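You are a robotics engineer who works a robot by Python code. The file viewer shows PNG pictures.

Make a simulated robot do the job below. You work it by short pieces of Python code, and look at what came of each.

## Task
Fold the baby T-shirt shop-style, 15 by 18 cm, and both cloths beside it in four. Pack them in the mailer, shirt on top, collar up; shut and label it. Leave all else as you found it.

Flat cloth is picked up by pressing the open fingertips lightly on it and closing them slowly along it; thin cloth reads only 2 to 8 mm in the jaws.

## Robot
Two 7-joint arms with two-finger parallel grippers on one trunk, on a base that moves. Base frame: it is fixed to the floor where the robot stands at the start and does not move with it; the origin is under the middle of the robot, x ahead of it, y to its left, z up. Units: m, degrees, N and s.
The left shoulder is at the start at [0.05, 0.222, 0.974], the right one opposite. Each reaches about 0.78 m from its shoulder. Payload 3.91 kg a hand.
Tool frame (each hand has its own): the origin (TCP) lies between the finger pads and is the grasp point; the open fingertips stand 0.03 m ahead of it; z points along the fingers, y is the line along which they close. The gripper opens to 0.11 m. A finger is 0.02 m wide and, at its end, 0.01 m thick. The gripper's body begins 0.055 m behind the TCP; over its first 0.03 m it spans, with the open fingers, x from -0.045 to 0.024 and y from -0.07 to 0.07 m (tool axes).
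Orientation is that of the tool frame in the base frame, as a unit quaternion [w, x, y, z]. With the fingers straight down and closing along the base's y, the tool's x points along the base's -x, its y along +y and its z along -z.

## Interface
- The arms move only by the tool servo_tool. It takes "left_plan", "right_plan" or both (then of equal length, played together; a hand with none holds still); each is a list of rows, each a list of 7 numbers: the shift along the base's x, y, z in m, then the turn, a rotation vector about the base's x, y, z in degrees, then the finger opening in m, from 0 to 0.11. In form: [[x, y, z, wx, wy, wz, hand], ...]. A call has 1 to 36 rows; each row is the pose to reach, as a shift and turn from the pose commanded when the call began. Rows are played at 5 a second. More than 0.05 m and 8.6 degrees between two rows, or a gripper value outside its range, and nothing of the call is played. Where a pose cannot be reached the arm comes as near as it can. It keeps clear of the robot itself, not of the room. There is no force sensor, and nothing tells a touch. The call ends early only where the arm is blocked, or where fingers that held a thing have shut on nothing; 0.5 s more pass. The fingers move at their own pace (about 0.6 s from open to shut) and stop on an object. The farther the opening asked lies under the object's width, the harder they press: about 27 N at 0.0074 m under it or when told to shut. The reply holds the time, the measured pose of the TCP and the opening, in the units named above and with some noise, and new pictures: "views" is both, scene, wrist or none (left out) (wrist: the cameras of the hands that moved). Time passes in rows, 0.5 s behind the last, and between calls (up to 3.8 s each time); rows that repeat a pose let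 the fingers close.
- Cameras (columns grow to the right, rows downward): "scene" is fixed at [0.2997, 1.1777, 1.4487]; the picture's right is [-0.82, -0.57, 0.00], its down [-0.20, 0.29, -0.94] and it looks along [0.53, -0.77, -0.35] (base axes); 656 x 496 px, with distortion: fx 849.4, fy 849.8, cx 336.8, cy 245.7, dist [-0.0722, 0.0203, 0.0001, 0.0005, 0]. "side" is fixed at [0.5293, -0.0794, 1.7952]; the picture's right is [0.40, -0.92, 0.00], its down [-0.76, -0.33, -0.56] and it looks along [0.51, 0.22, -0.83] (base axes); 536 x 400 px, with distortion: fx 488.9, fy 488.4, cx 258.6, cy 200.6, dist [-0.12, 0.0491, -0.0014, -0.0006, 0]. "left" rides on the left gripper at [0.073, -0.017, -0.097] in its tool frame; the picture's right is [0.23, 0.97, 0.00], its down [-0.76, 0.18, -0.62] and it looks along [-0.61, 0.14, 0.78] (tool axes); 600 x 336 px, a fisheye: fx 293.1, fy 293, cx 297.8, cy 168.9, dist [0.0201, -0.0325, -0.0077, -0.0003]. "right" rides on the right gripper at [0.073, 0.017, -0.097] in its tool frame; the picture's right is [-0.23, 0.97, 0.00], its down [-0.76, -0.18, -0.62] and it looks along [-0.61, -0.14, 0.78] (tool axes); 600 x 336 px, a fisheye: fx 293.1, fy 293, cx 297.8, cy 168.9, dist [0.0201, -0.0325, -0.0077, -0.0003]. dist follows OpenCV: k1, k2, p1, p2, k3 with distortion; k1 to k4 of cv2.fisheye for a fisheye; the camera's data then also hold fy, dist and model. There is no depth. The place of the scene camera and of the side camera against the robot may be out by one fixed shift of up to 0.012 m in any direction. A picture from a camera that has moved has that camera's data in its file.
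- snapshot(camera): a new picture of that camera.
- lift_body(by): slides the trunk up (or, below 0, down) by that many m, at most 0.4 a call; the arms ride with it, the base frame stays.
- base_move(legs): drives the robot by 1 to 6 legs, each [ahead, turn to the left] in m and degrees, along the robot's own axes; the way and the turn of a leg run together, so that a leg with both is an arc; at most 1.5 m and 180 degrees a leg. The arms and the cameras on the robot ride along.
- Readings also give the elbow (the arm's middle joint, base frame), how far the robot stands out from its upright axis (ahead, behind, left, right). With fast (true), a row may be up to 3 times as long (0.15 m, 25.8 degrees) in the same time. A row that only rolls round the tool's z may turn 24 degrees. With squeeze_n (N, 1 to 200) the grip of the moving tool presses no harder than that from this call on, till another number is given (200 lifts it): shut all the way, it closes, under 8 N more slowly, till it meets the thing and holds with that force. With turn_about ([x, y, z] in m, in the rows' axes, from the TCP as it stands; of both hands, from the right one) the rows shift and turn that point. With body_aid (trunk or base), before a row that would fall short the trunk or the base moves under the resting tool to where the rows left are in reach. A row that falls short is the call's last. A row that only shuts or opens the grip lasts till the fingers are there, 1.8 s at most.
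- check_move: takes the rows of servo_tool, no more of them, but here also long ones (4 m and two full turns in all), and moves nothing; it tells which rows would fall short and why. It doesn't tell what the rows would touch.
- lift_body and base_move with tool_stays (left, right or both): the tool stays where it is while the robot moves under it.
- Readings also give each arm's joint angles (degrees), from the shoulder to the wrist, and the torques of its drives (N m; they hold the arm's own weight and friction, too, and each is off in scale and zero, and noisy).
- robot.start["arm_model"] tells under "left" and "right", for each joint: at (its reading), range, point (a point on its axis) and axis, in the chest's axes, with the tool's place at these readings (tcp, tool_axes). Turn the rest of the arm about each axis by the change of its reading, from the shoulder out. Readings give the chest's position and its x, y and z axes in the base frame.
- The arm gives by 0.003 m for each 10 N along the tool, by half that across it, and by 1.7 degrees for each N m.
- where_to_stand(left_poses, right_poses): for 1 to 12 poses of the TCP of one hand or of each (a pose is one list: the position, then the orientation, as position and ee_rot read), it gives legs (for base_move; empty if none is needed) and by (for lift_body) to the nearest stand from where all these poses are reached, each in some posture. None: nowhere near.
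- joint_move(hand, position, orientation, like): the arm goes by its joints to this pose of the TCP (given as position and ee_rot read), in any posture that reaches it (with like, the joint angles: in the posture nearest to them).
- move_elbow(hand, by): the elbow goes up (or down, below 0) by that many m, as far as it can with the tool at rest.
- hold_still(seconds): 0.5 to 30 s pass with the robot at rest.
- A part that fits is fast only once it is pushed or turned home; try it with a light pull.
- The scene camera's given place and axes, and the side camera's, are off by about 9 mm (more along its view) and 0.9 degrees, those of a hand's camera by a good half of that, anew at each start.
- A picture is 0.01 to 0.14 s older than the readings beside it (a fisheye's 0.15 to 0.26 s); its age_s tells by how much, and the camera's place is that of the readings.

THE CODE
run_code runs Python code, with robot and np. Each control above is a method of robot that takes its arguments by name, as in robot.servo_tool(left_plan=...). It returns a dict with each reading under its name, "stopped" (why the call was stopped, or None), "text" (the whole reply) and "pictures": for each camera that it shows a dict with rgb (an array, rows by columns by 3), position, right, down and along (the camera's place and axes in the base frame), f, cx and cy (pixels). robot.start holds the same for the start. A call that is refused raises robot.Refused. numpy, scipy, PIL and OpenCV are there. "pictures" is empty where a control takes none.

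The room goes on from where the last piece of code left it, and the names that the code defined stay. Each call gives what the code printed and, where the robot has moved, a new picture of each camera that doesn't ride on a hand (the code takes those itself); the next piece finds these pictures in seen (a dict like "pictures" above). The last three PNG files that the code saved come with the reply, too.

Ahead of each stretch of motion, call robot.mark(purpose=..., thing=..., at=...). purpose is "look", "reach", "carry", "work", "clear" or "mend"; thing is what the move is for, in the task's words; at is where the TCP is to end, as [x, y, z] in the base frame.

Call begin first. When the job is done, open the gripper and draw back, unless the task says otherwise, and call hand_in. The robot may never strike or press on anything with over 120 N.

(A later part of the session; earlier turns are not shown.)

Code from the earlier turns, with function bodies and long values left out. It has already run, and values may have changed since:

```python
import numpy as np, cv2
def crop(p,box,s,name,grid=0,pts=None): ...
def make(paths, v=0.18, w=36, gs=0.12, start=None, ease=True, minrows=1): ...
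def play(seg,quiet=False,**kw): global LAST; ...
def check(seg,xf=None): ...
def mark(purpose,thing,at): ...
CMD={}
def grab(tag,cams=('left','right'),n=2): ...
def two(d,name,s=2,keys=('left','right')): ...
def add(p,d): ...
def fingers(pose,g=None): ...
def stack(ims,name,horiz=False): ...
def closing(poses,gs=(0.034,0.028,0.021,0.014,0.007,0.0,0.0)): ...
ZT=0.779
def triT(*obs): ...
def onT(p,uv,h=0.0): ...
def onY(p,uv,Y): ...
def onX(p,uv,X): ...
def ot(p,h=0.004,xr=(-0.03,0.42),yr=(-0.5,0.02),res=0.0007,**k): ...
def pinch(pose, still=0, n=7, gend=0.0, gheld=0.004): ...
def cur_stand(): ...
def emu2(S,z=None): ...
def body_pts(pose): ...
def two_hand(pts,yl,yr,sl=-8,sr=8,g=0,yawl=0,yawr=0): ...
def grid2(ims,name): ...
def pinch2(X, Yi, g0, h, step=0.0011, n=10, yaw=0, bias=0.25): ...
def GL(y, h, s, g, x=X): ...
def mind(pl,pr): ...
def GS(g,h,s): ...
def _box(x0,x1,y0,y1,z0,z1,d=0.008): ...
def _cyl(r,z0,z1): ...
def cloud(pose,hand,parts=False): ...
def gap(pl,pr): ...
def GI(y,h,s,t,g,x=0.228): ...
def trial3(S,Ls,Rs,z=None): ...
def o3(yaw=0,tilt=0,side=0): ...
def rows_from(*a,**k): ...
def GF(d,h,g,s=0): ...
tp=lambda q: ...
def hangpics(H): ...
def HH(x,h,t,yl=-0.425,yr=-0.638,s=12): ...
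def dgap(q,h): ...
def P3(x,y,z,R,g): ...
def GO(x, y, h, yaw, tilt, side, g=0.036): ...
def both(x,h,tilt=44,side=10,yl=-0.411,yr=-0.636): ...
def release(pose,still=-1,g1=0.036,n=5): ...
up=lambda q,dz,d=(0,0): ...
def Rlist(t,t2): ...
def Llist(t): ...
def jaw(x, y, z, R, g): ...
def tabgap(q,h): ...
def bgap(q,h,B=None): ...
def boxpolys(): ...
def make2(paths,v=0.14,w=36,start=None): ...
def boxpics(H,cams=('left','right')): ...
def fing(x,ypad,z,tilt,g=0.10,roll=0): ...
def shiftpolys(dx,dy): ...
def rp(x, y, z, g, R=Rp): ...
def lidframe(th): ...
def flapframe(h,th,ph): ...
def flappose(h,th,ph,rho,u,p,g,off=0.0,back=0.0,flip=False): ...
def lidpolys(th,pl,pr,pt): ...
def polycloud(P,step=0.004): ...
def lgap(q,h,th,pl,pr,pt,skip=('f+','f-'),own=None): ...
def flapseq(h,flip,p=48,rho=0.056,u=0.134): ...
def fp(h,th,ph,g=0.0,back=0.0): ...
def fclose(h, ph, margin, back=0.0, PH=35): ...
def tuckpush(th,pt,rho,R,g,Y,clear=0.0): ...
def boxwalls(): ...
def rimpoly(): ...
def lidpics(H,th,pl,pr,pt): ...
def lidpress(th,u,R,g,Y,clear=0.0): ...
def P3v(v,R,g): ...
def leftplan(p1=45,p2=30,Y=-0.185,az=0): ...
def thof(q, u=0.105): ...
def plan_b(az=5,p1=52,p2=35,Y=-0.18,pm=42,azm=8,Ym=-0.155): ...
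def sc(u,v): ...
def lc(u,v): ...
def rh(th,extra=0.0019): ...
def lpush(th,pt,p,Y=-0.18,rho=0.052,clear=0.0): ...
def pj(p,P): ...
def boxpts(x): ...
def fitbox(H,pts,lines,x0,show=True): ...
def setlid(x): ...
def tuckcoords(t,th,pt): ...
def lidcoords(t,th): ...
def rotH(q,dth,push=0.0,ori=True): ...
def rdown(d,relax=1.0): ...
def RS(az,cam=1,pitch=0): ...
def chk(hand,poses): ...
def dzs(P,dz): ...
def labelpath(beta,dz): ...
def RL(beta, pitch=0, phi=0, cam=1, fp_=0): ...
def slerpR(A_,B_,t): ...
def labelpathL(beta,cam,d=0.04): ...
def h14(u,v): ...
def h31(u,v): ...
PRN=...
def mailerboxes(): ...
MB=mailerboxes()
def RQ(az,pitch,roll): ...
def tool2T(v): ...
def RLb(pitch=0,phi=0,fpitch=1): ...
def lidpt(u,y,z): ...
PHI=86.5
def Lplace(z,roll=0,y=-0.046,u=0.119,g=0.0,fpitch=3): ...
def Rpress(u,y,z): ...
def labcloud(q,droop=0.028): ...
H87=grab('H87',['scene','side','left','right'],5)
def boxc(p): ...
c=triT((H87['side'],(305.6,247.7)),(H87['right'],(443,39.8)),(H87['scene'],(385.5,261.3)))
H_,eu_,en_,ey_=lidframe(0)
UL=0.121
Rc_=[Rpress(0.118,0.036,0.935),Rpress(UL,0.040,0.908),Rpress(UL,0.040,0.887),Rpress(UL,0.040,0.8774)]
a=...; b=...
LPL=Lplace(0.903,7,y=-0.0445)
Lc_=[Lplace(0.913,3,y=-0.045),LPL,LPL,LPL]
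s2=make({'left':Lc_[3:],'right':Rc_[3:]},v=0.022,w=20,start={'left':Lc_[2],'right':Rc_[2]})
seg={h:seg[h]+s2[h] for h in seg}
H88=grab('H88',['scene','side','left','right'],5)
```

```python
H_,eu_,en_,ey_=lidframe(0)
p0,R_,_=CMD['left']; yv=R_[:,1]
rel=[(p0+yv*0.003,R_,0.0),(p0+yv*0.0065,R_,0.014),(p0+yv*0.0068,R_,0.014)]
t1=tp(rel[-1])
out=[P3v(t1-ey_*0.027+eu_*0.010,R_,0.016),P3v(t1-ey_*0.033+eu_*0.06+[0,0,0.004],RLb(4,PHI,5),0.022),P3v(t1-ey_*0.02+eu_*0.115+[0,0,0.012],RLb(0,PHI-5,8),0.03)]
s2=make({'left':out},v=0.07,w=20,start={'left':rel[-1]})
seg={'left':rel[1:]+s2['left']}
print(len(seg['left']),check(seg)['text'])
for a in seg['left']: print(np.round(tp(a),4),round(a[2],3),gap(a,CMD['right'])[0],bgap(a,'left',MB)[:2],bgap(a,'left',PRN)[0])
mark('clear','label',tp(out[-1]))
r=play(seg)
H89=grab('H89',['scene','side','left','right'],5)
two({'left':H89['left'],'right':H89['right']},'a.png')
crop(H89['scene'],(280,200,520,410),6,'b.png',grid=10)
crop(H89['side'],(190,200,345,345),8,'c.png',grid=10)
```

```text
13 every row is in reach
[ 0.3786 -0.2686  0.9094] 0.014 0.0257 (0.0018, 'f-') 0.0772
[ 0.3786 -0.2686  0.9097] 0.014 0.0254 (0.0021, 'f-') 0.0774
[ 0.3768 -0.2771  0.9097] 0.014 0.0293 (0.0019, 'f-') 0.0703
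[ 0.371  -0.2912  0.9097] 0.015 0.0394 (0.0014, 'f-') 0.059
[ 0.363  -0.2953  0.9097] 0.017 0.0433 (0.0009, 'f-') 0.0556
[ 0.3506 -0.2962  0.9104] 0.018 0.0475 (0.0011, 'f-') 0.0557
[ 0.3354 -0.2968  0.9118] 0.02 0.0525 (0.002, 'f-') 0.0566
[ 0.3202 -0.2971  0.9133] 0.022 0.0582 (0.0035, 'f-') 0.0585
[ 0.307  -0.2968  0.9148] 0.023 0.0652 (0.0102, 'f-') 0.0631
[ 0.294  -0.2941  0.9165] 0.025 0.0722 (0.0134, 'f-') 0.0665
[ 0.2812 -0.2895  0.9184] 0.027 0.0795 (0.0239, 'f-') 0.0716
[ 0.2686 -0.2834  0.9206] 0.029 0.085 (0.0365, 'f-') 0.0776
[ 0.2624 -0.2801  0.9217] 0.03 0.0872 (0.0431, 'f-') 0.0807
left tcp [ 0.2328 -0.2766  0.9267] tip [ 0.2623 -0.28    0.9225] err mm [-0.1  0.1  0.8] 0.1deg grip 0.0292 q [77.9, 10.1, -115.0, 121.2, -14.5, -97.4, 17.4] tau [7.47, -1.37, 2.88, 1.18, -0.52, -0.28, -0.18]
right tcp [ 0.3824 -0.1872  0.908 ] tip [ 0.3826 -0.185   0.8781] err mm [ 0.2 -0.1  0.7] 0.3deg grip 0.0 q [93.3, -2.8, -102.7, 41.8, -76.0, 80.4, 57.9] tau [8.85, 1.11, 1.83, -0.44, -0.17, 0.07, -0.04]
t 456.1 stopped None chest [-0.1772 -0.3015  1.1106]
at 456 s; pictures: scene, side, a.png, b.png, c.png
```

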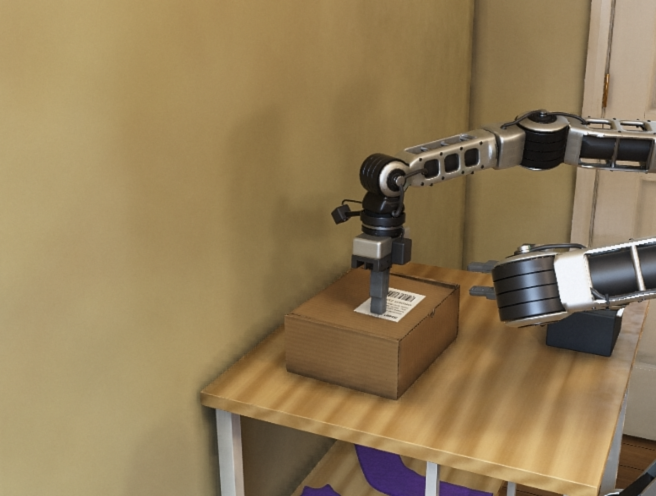

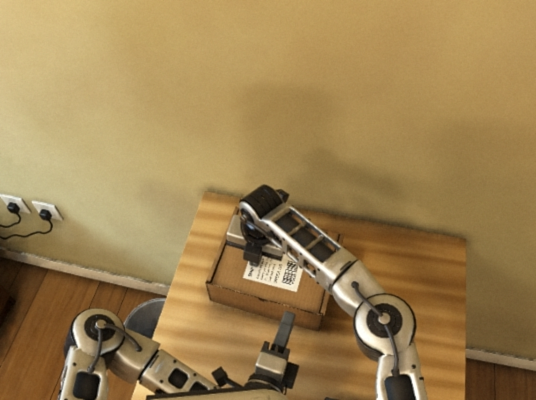

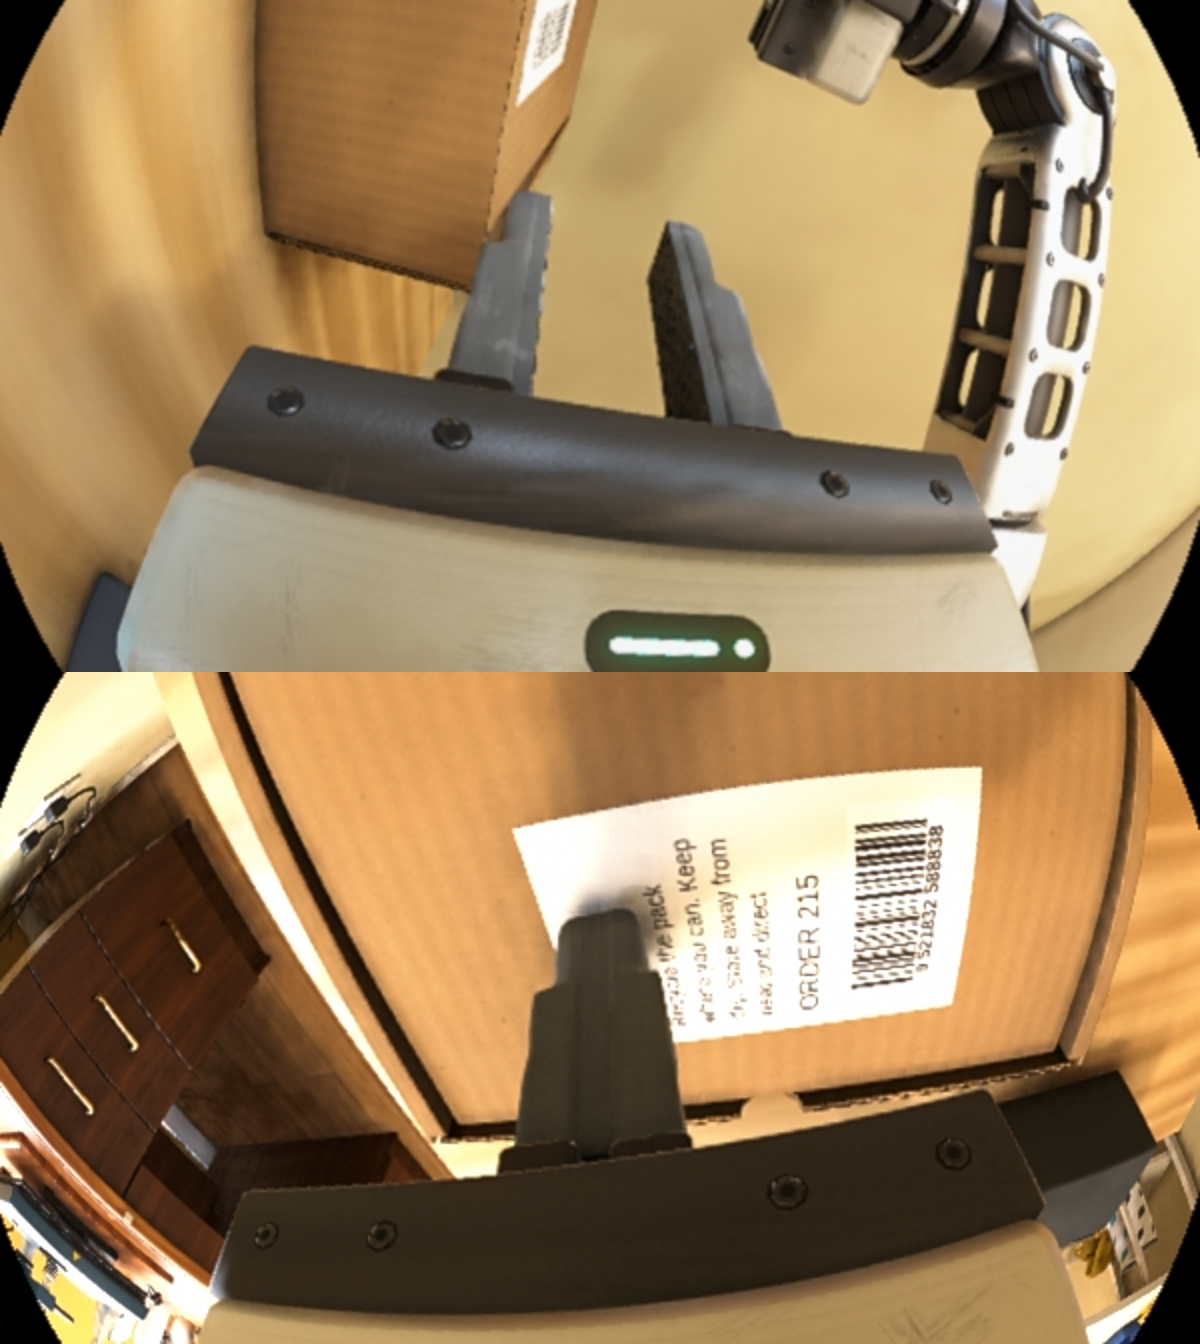

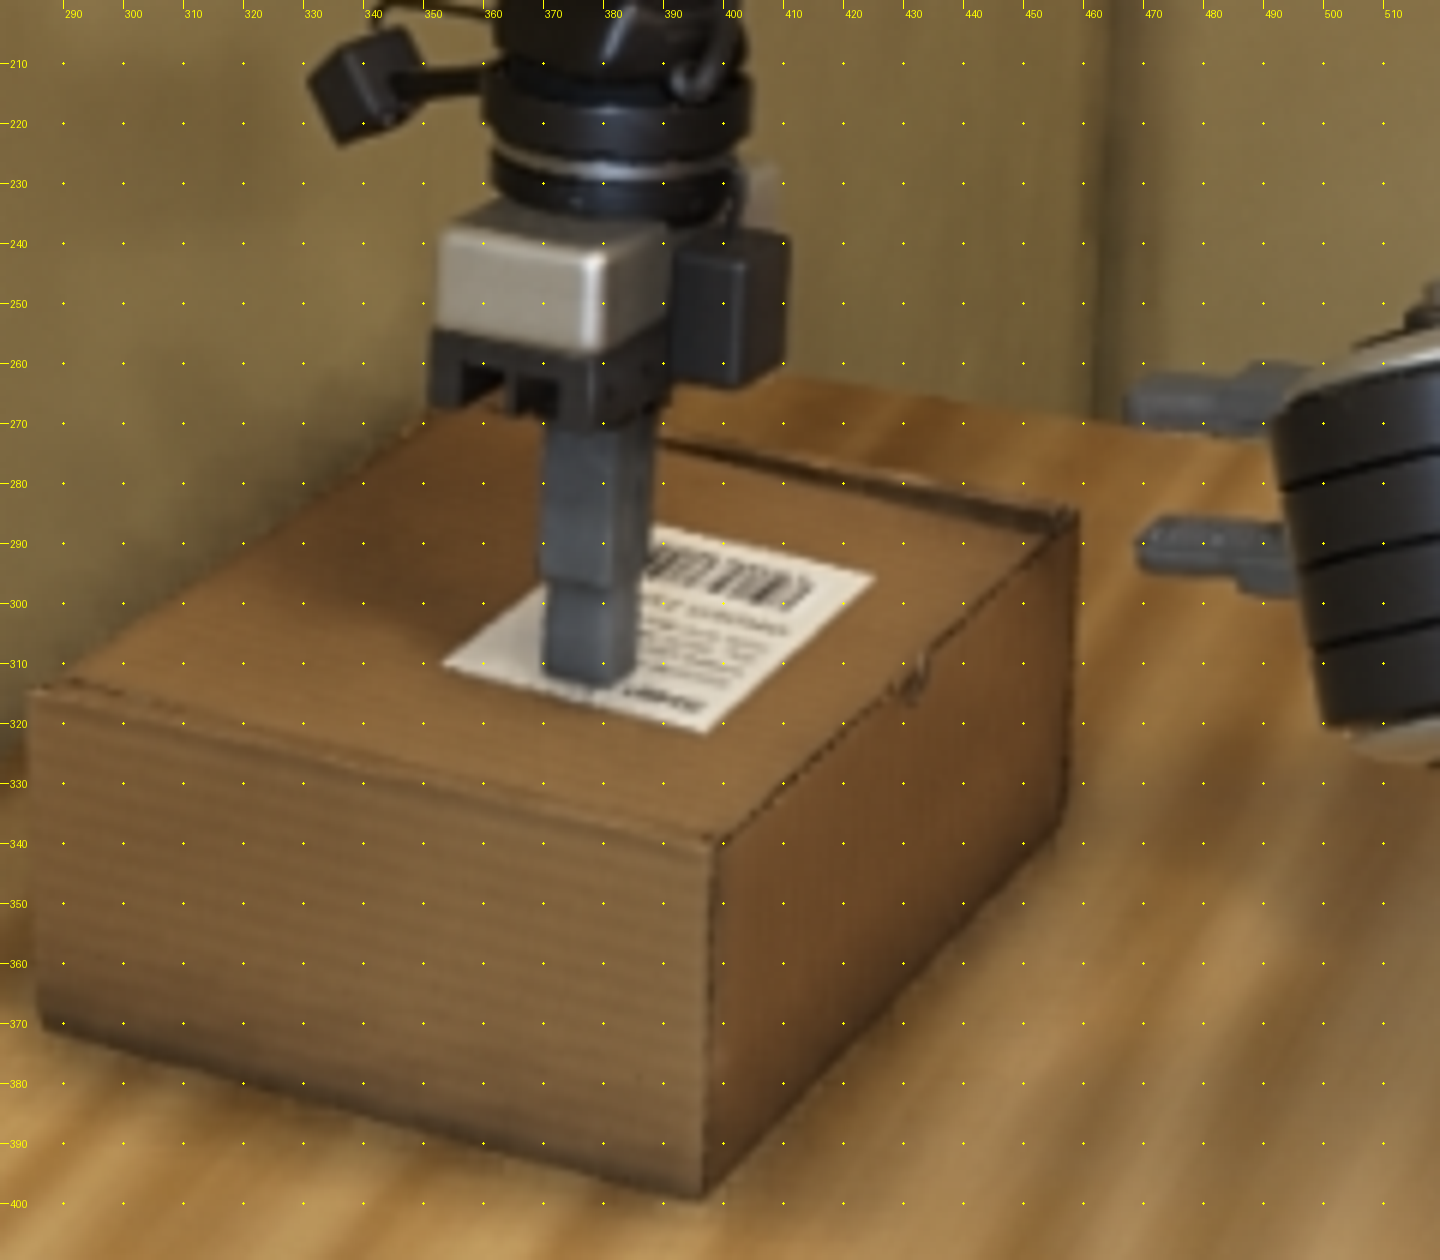

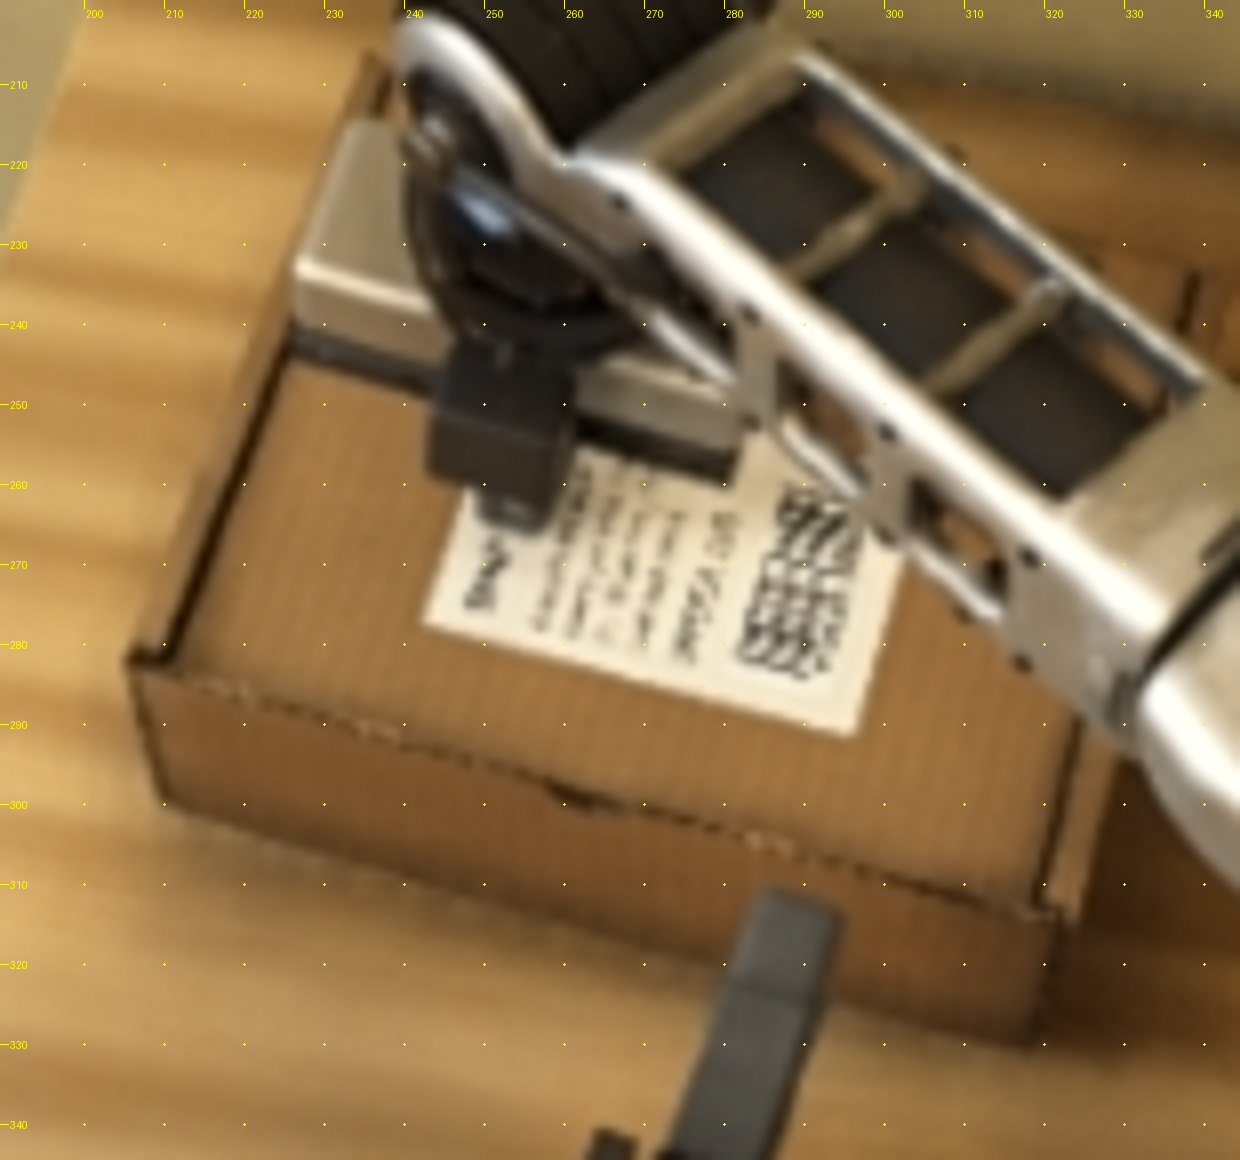

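```python
q=Rpress(UL,0.040,0.8705)
seg=make({'right':[q]},v=0.015,w=20)
print(len(seg['right']))
mark('work','label',tp(q))
r=play(seg)
H90=grab('H90',['scene','side','left','right'],5)
two({'left':H90['left'],'right':H90['right']},'a.png')
crop(H90['scene'],(280,200,520,410),6,'b.png',grid=10)
```

```text
4
left tcp [ 0.2322 -0.2769  0.9267] tip [ 0.2617 -0.2803  0.9225] err mm [-0.7 -0.2  0.8] 0.1deg grip 0.0292 q [77.8, 10.0, -115.0, 121.1, -14.5, -97.5, 17.4] tau [6.99, -1.67, 2.66, 1.38, -0.61, -0.26, -0.16]
right tcp [ 0.3823 -0.1872  0.9072] tip [ 0.3827 -0.185   0.8773] err mm [ 0.  -0.2  6.8] 0.6deg grip 0.0 q [93.2, -2.8, -102.8, 41.9, -76.2, 80.0, 58.0] tau [4.87, 1.13, 0.52, 0.66, -0.31, -0.17, 0.01]
t 457.1 stopped None chest [-0.1782 -0.3018  1.1108]
at 457 s; pictures: scene, side, a.png, b.png
```

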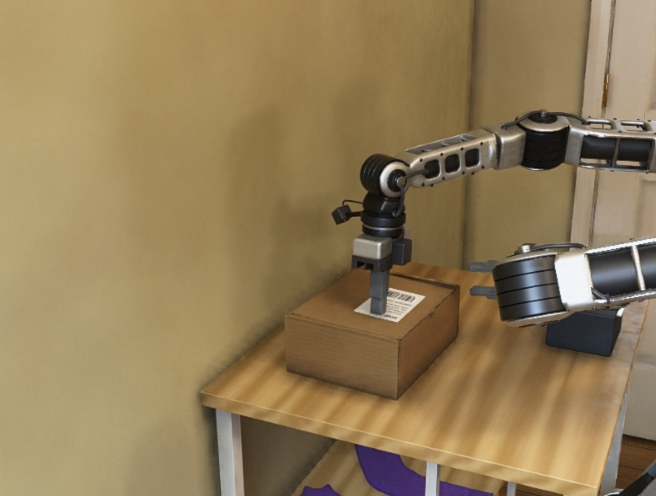

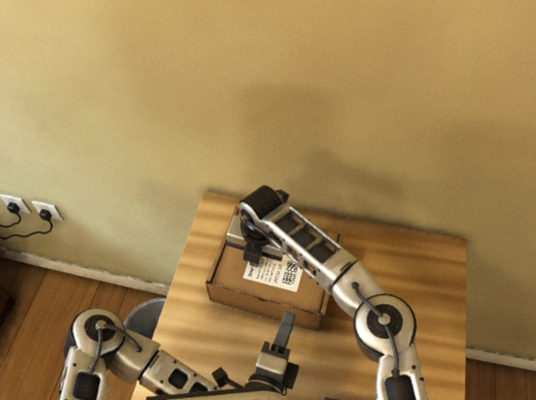

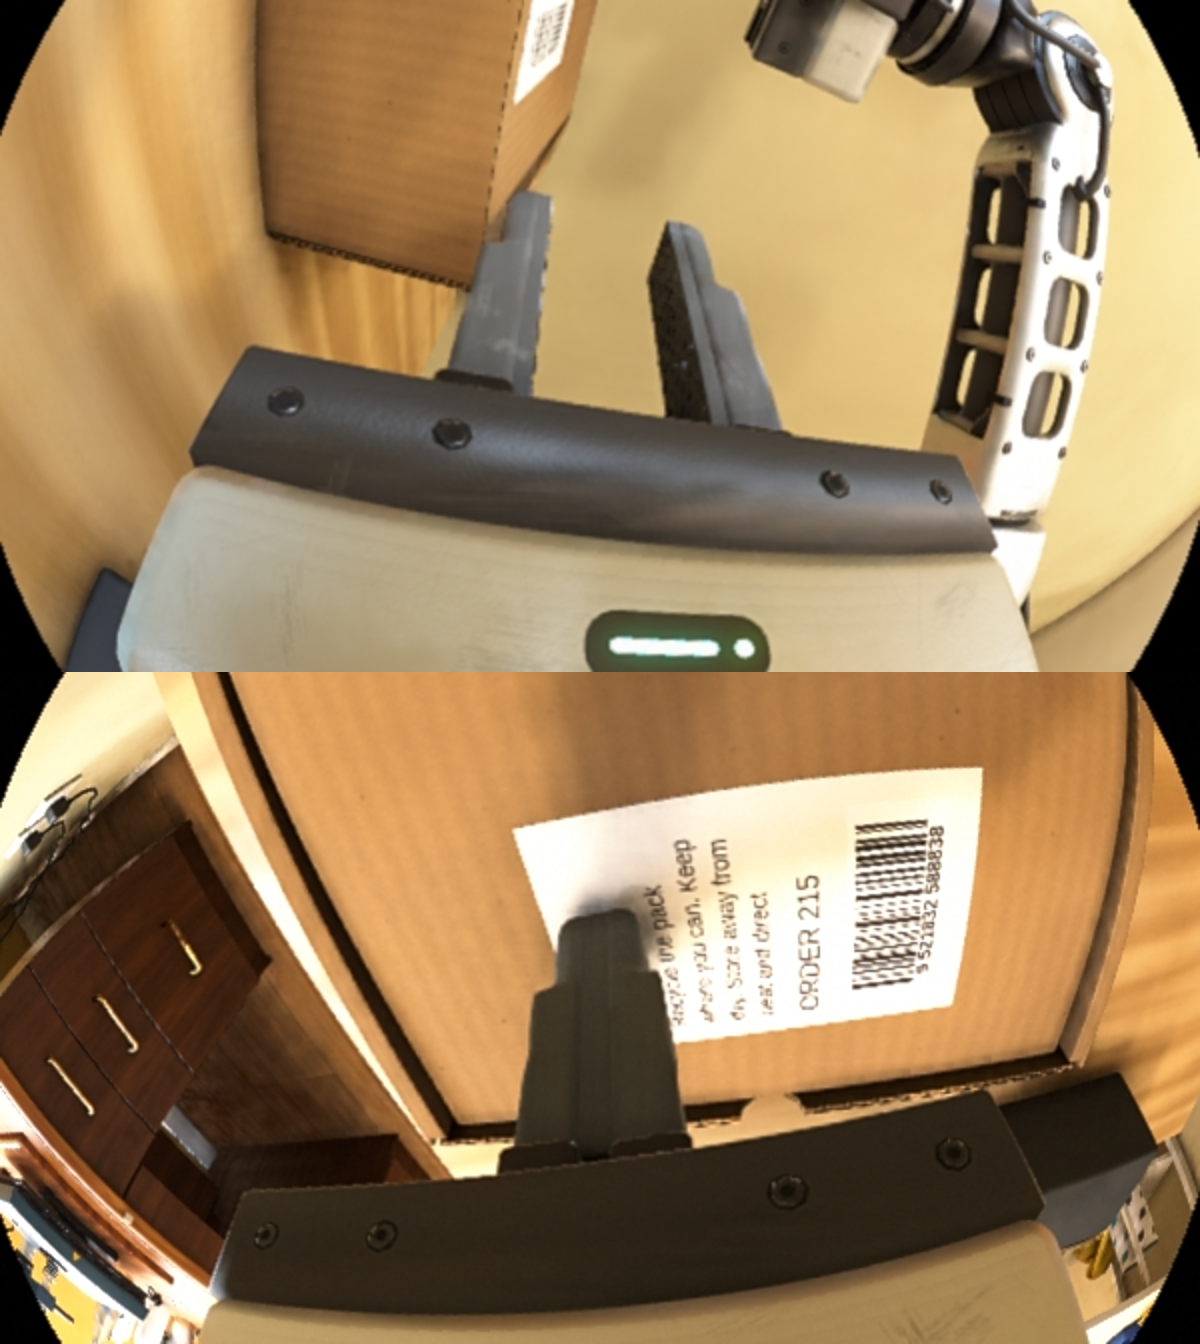

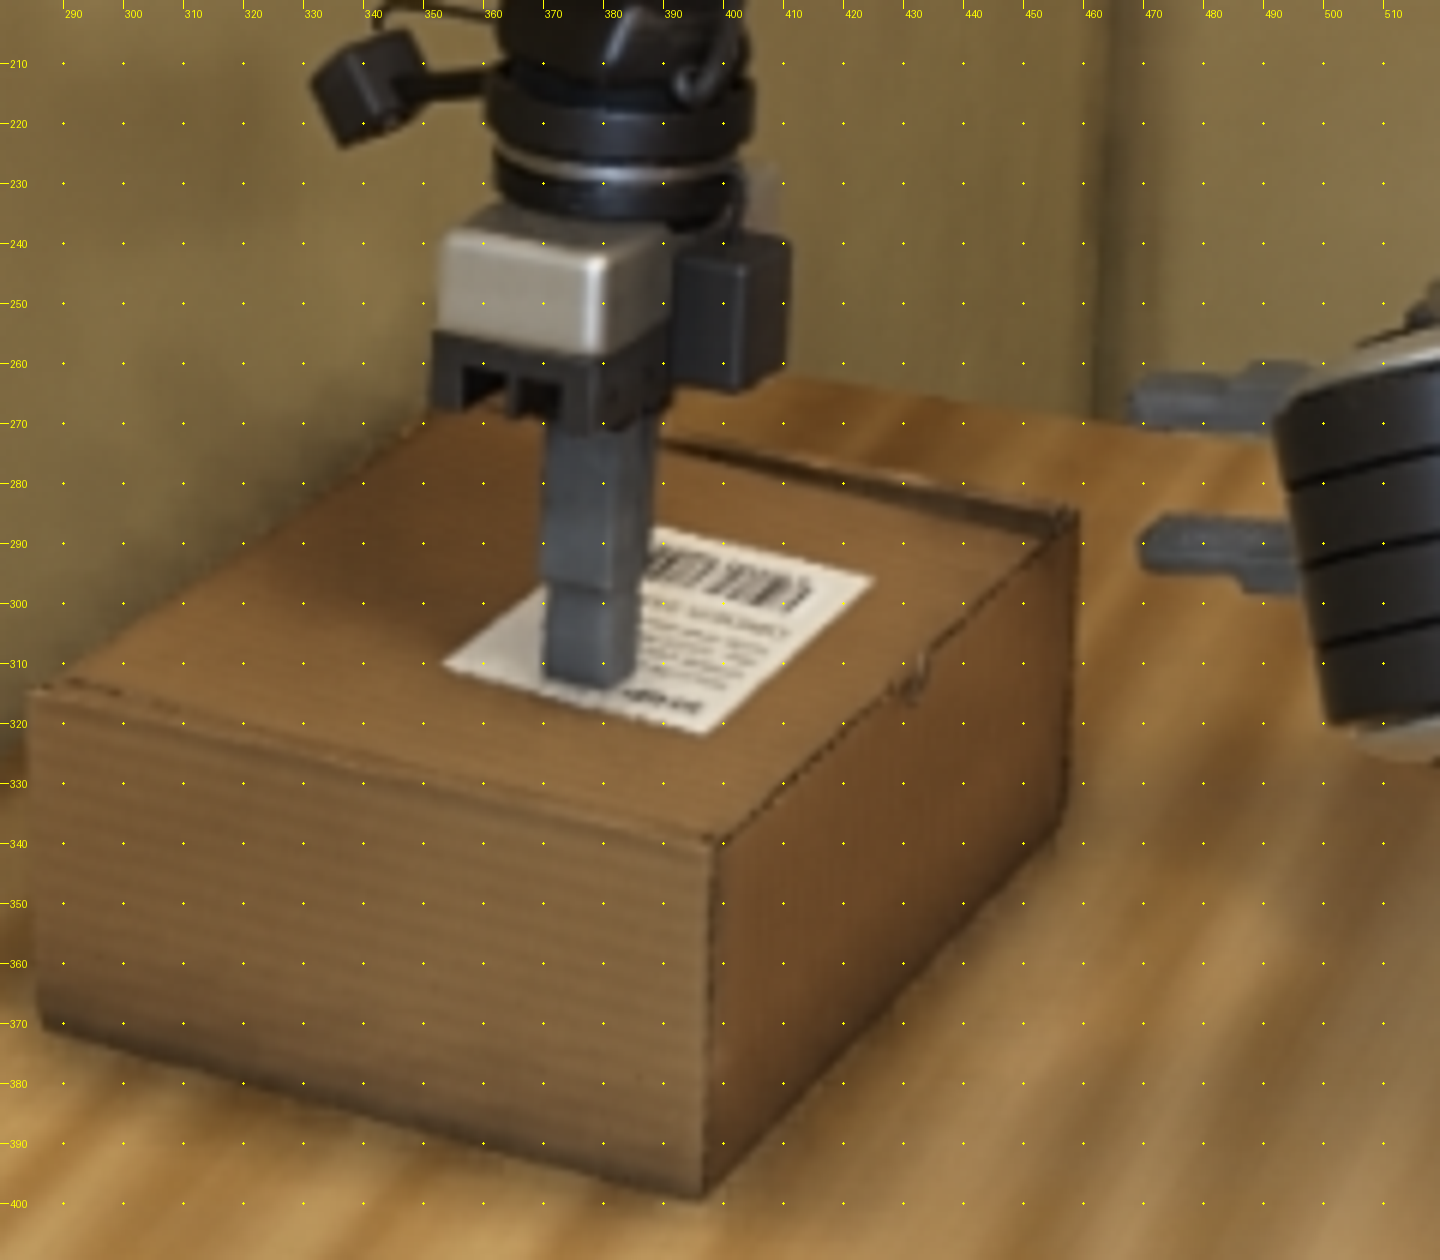

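```python
hz=0.877-ZT
for uv in ((256.5,78),(491,48),(476,167)):
    print(boxc(onT(H90['right'],uv,hz)))
print('kink',boxc(onT(H88['right'],(325,68),hz+0.001)),boxc(onT(H88['right'],(332,110),hz+0.001)),'edge',boxc(onT(H88['right'],(258.5,75.5),hz+0.002)))
for uv in ((242.2,277.5),(296.3,291.7)): print(boxc(onT(H90['side'],uv,hz)))
RP0=o3(-4,0,0)
def Rp(y,z,u=UL): return P3v(lidpt(u,y,z),RP0,0.0)
rows=[]
ys=[0.019,-0.003,-0.025,-0.048]; yp=0.040
for y in ys:
    rows+=[Rp(yp,0.879),Rp(yp+(y-yp)*0.2,0.8855),Rp(yp+(y-yp)*0.85,0.8855),Rp(y,0.879),Rp(y,0.8715),Rp(y,0.871)]; yp=y
seg={'right':rows}
print(len(rows),check(seg)['text'],min(gap(CMD['left'],b)[0] for b in rows))
```

```text
[0.0848 0.0536 0.877 ]
[ 0.084 -0.059  0.877]
[ 0.1567 -0.0584  0.877 ]
kink [0.0866 0.0219 0.878 ] [0.1087 0.0223 0.878 ] edge [0.0838 0.0524 0.879 ]
[0.1612 0.0517 0.877 ]
[ 0.1599 -0.0634  0.877 ]
24 every row is in reach 0.0645
at 457 s; pictures: scene, side
```

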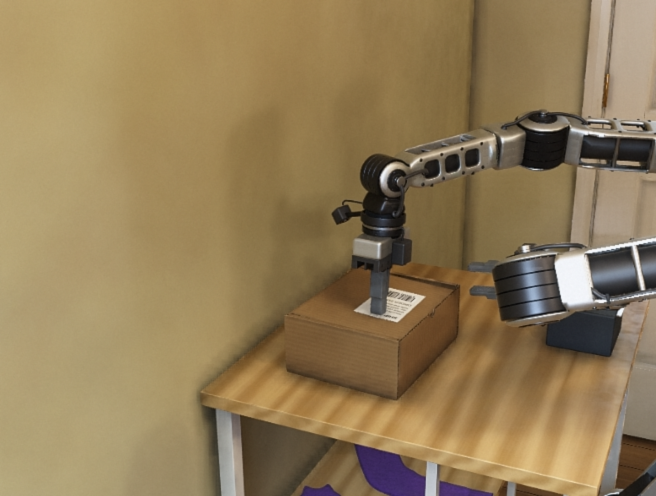

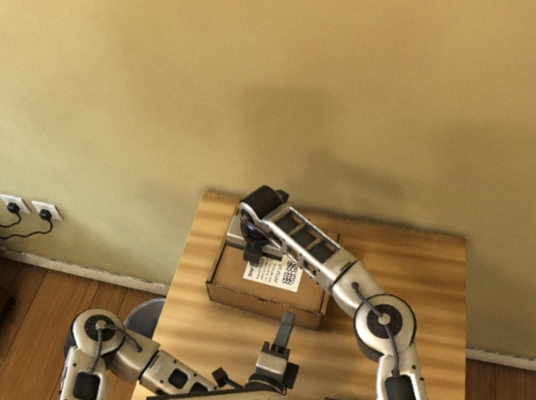

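```python
rows=[Rp(0.040,0.8712)]; yp=0.040
for y in (0.010,-0.018,-0.047):
    rows+=[Rp(yp,0.880),Rp(yp+(y-yp)*0.25,0.886),Rp(yp+(y-yp)*0.85,0.886),Rp(y,0.879),Rp(y,0.8725),Rp(y,0.871),Rp(y,0.871)]; yp=y
seg={'right':rows}
print(len(rows),check(seg)['text'],min(gap(CMD['left'],b)[0] for b in rows))
mark('work','label',tp(rows[-1]))
r=play(seg)
H91=grab('H91',['scene','side','left','right'],5)
two({'left':H91['left'],'right':H91['right']},'a.png')
crop(H91['scene'],(280,200,520,410),6,'b.png',grid=10)
```

```text
22 every row is in reach 0.0645
left tcp [ 0.2324 -0.2766  0.9263] tip [ 0.2619 -0.28    0.9221] err mm [-0.5  0.1  0.4] 0.1deg grip 0.0292 q [77.7, 10.0, -115.2, 120.9, -14.7, -97.4, 17.5] tau [6.83, -1.46, 2.8, 1.12, -0.63, -0.25, -0.13]
right tcp [ 0.3759 -0.2716  0.9071] tip [ 0.3761 -0.2715  0.8771] err mm [-0.1  0.1  6.1] 0.4deg grip 0.0 q [97.1, 13.0, -106.8, 63.0, -76.9, 79.5, 62.4] tau [6.22, 1.12, 0.69, 0.06, -0.33, -0.23, 0.06]
t 461.6 stopped None chest [-0.1781 -0.3016  1.1119]
at 462 s; pictures: scene, side, a.png, b.png
```

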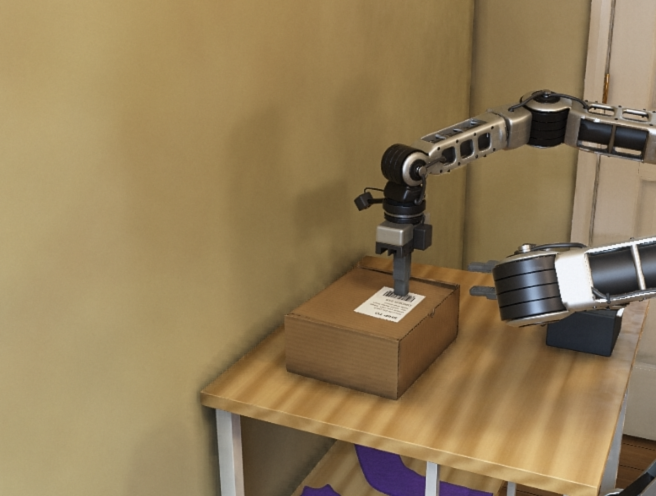

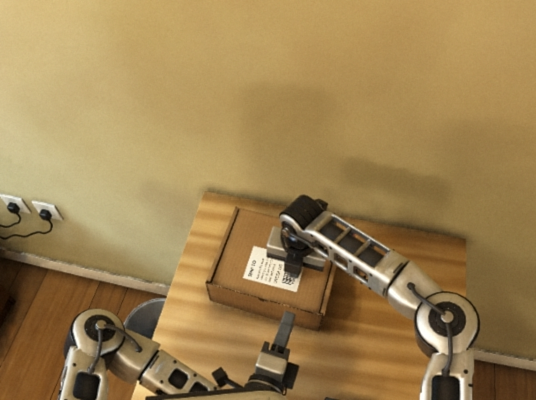

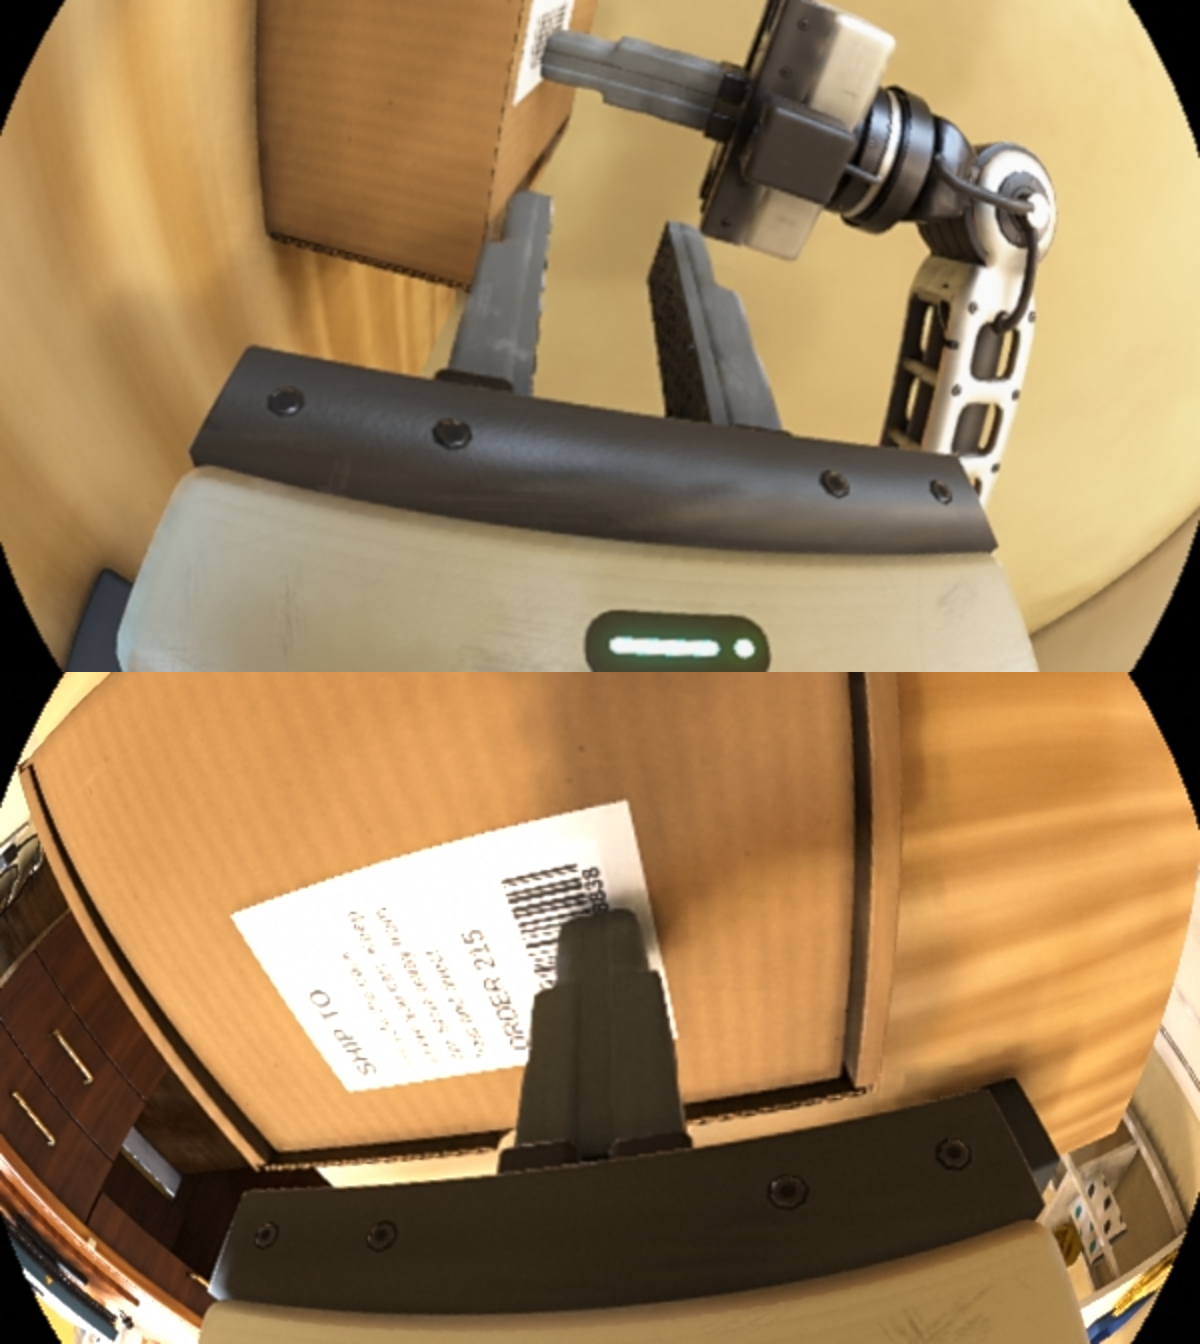

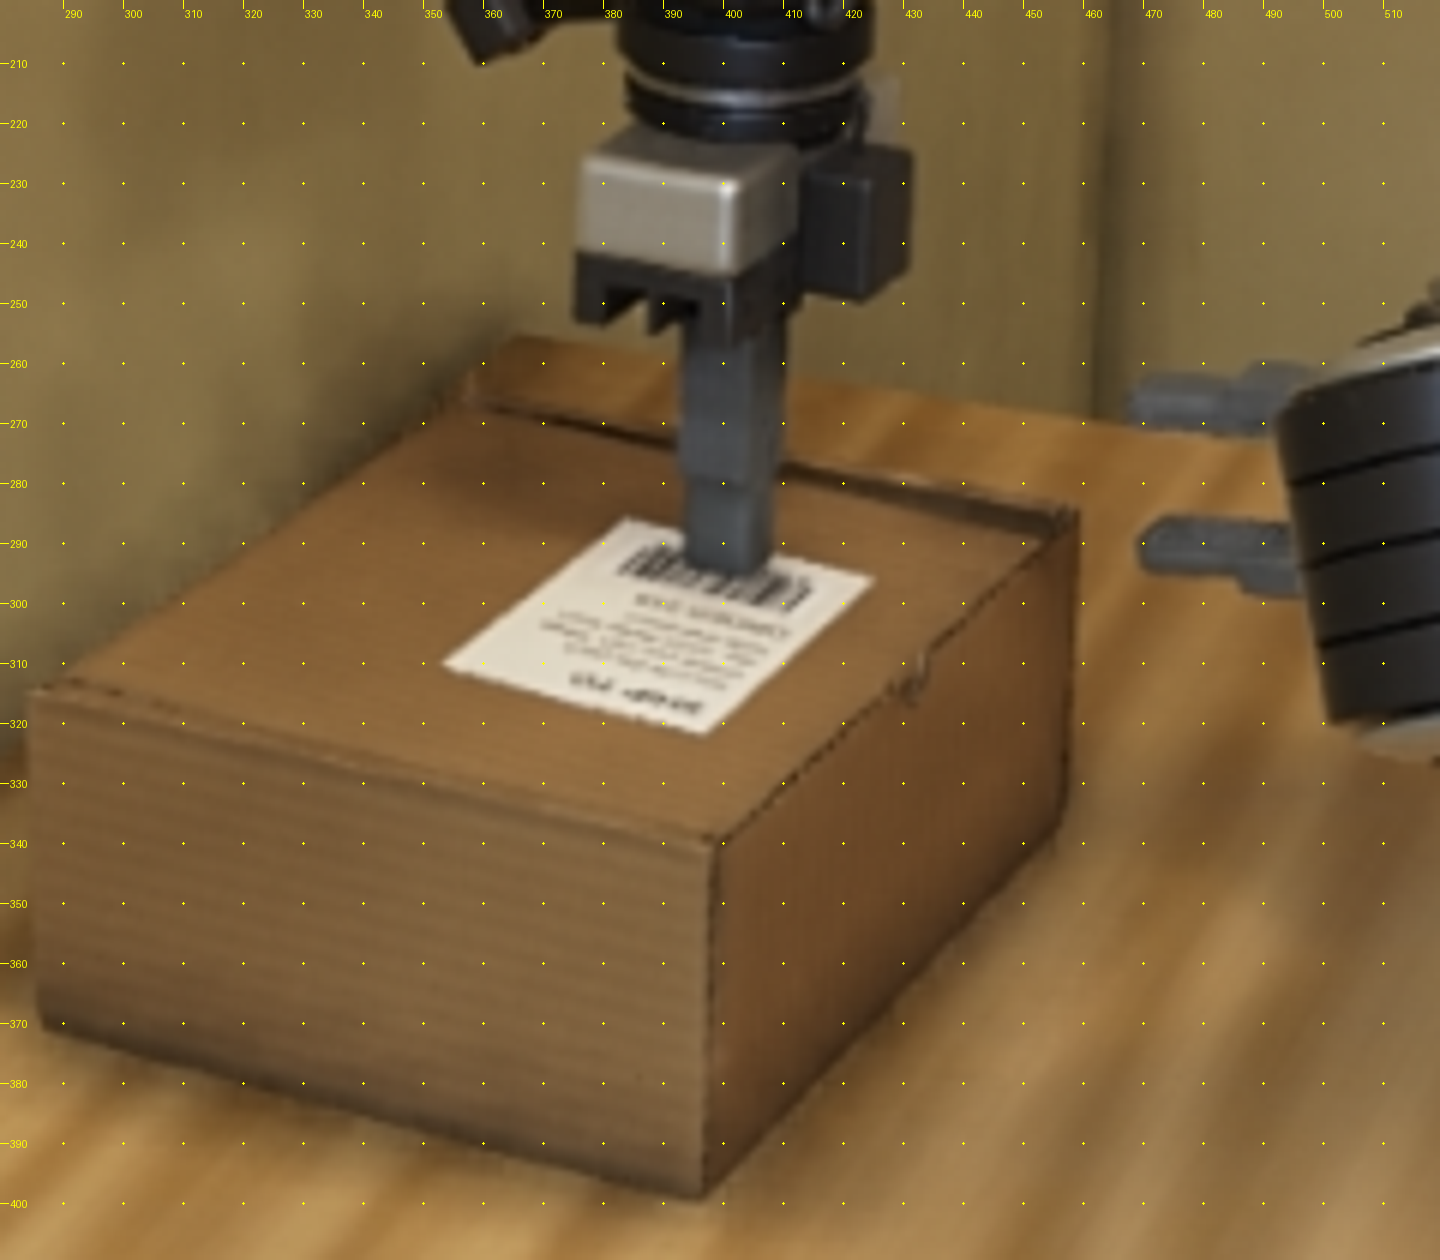

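```python
rows=[Rp(-0.047,0.8745),Rp(-0.0475,0.876),Rp(-0.0505,0.876),Rp(-0.054,0.876),Rp(-0.055,0.882),Rp(-0.057,0.895)]
mark('work','label',tp(rows[-1]))
r=play({'right':rows})
H92=grab('H92',['scene','side','left','right'],5)
two({'left':H92['left'],'right':H92['right']},'a.png')
crop(H92['scene'],(280,200,520,410),6,'b.png',grid=10)
import PIL.Image as I
d=np.abs(H92['scene']['rgb'].astype(int)-H91['scene']['rgb'].astype(int)).sum(2)
I.fromarray(np.clip(d[200:410,280:520]*2,0,255).astype(np.uint8)).resize((1440,1260),I.NEAREST).save('c.png')
```

```text
left tcp [ 0.2331 -0.2766  0.9261] tip [ 0.2626 -0.2799  0.9219] err mm [0.2 0.2 0.2] 0.1deg grip 0.0292 q [77.7, 10.0, -115.1, 121.0, -14.7, -97.4, 17.5] tau [6.87, -1.3, 2.66, 1.24, -0.61, -0.22, -0.16]
right tcp [ 0.3755 -0.282   0.9251] tip [ 0.3755 -0.282   0.8951] err mm [ 0.2 -0.3  0.1] 0.2deg grip 0.0 q [99.2, 15.1, -106.1, 65.1, -76.1, 81.4, 62.3] tau [9.83, 0.19, 3.47, -0.14, -0.18, 0.13, 0.0]
t 463.2 stopped None chest [-0.177  -0.3015  1.1117]
at 463 s; pictures: scene, side, a.png, b.png, c.png
```

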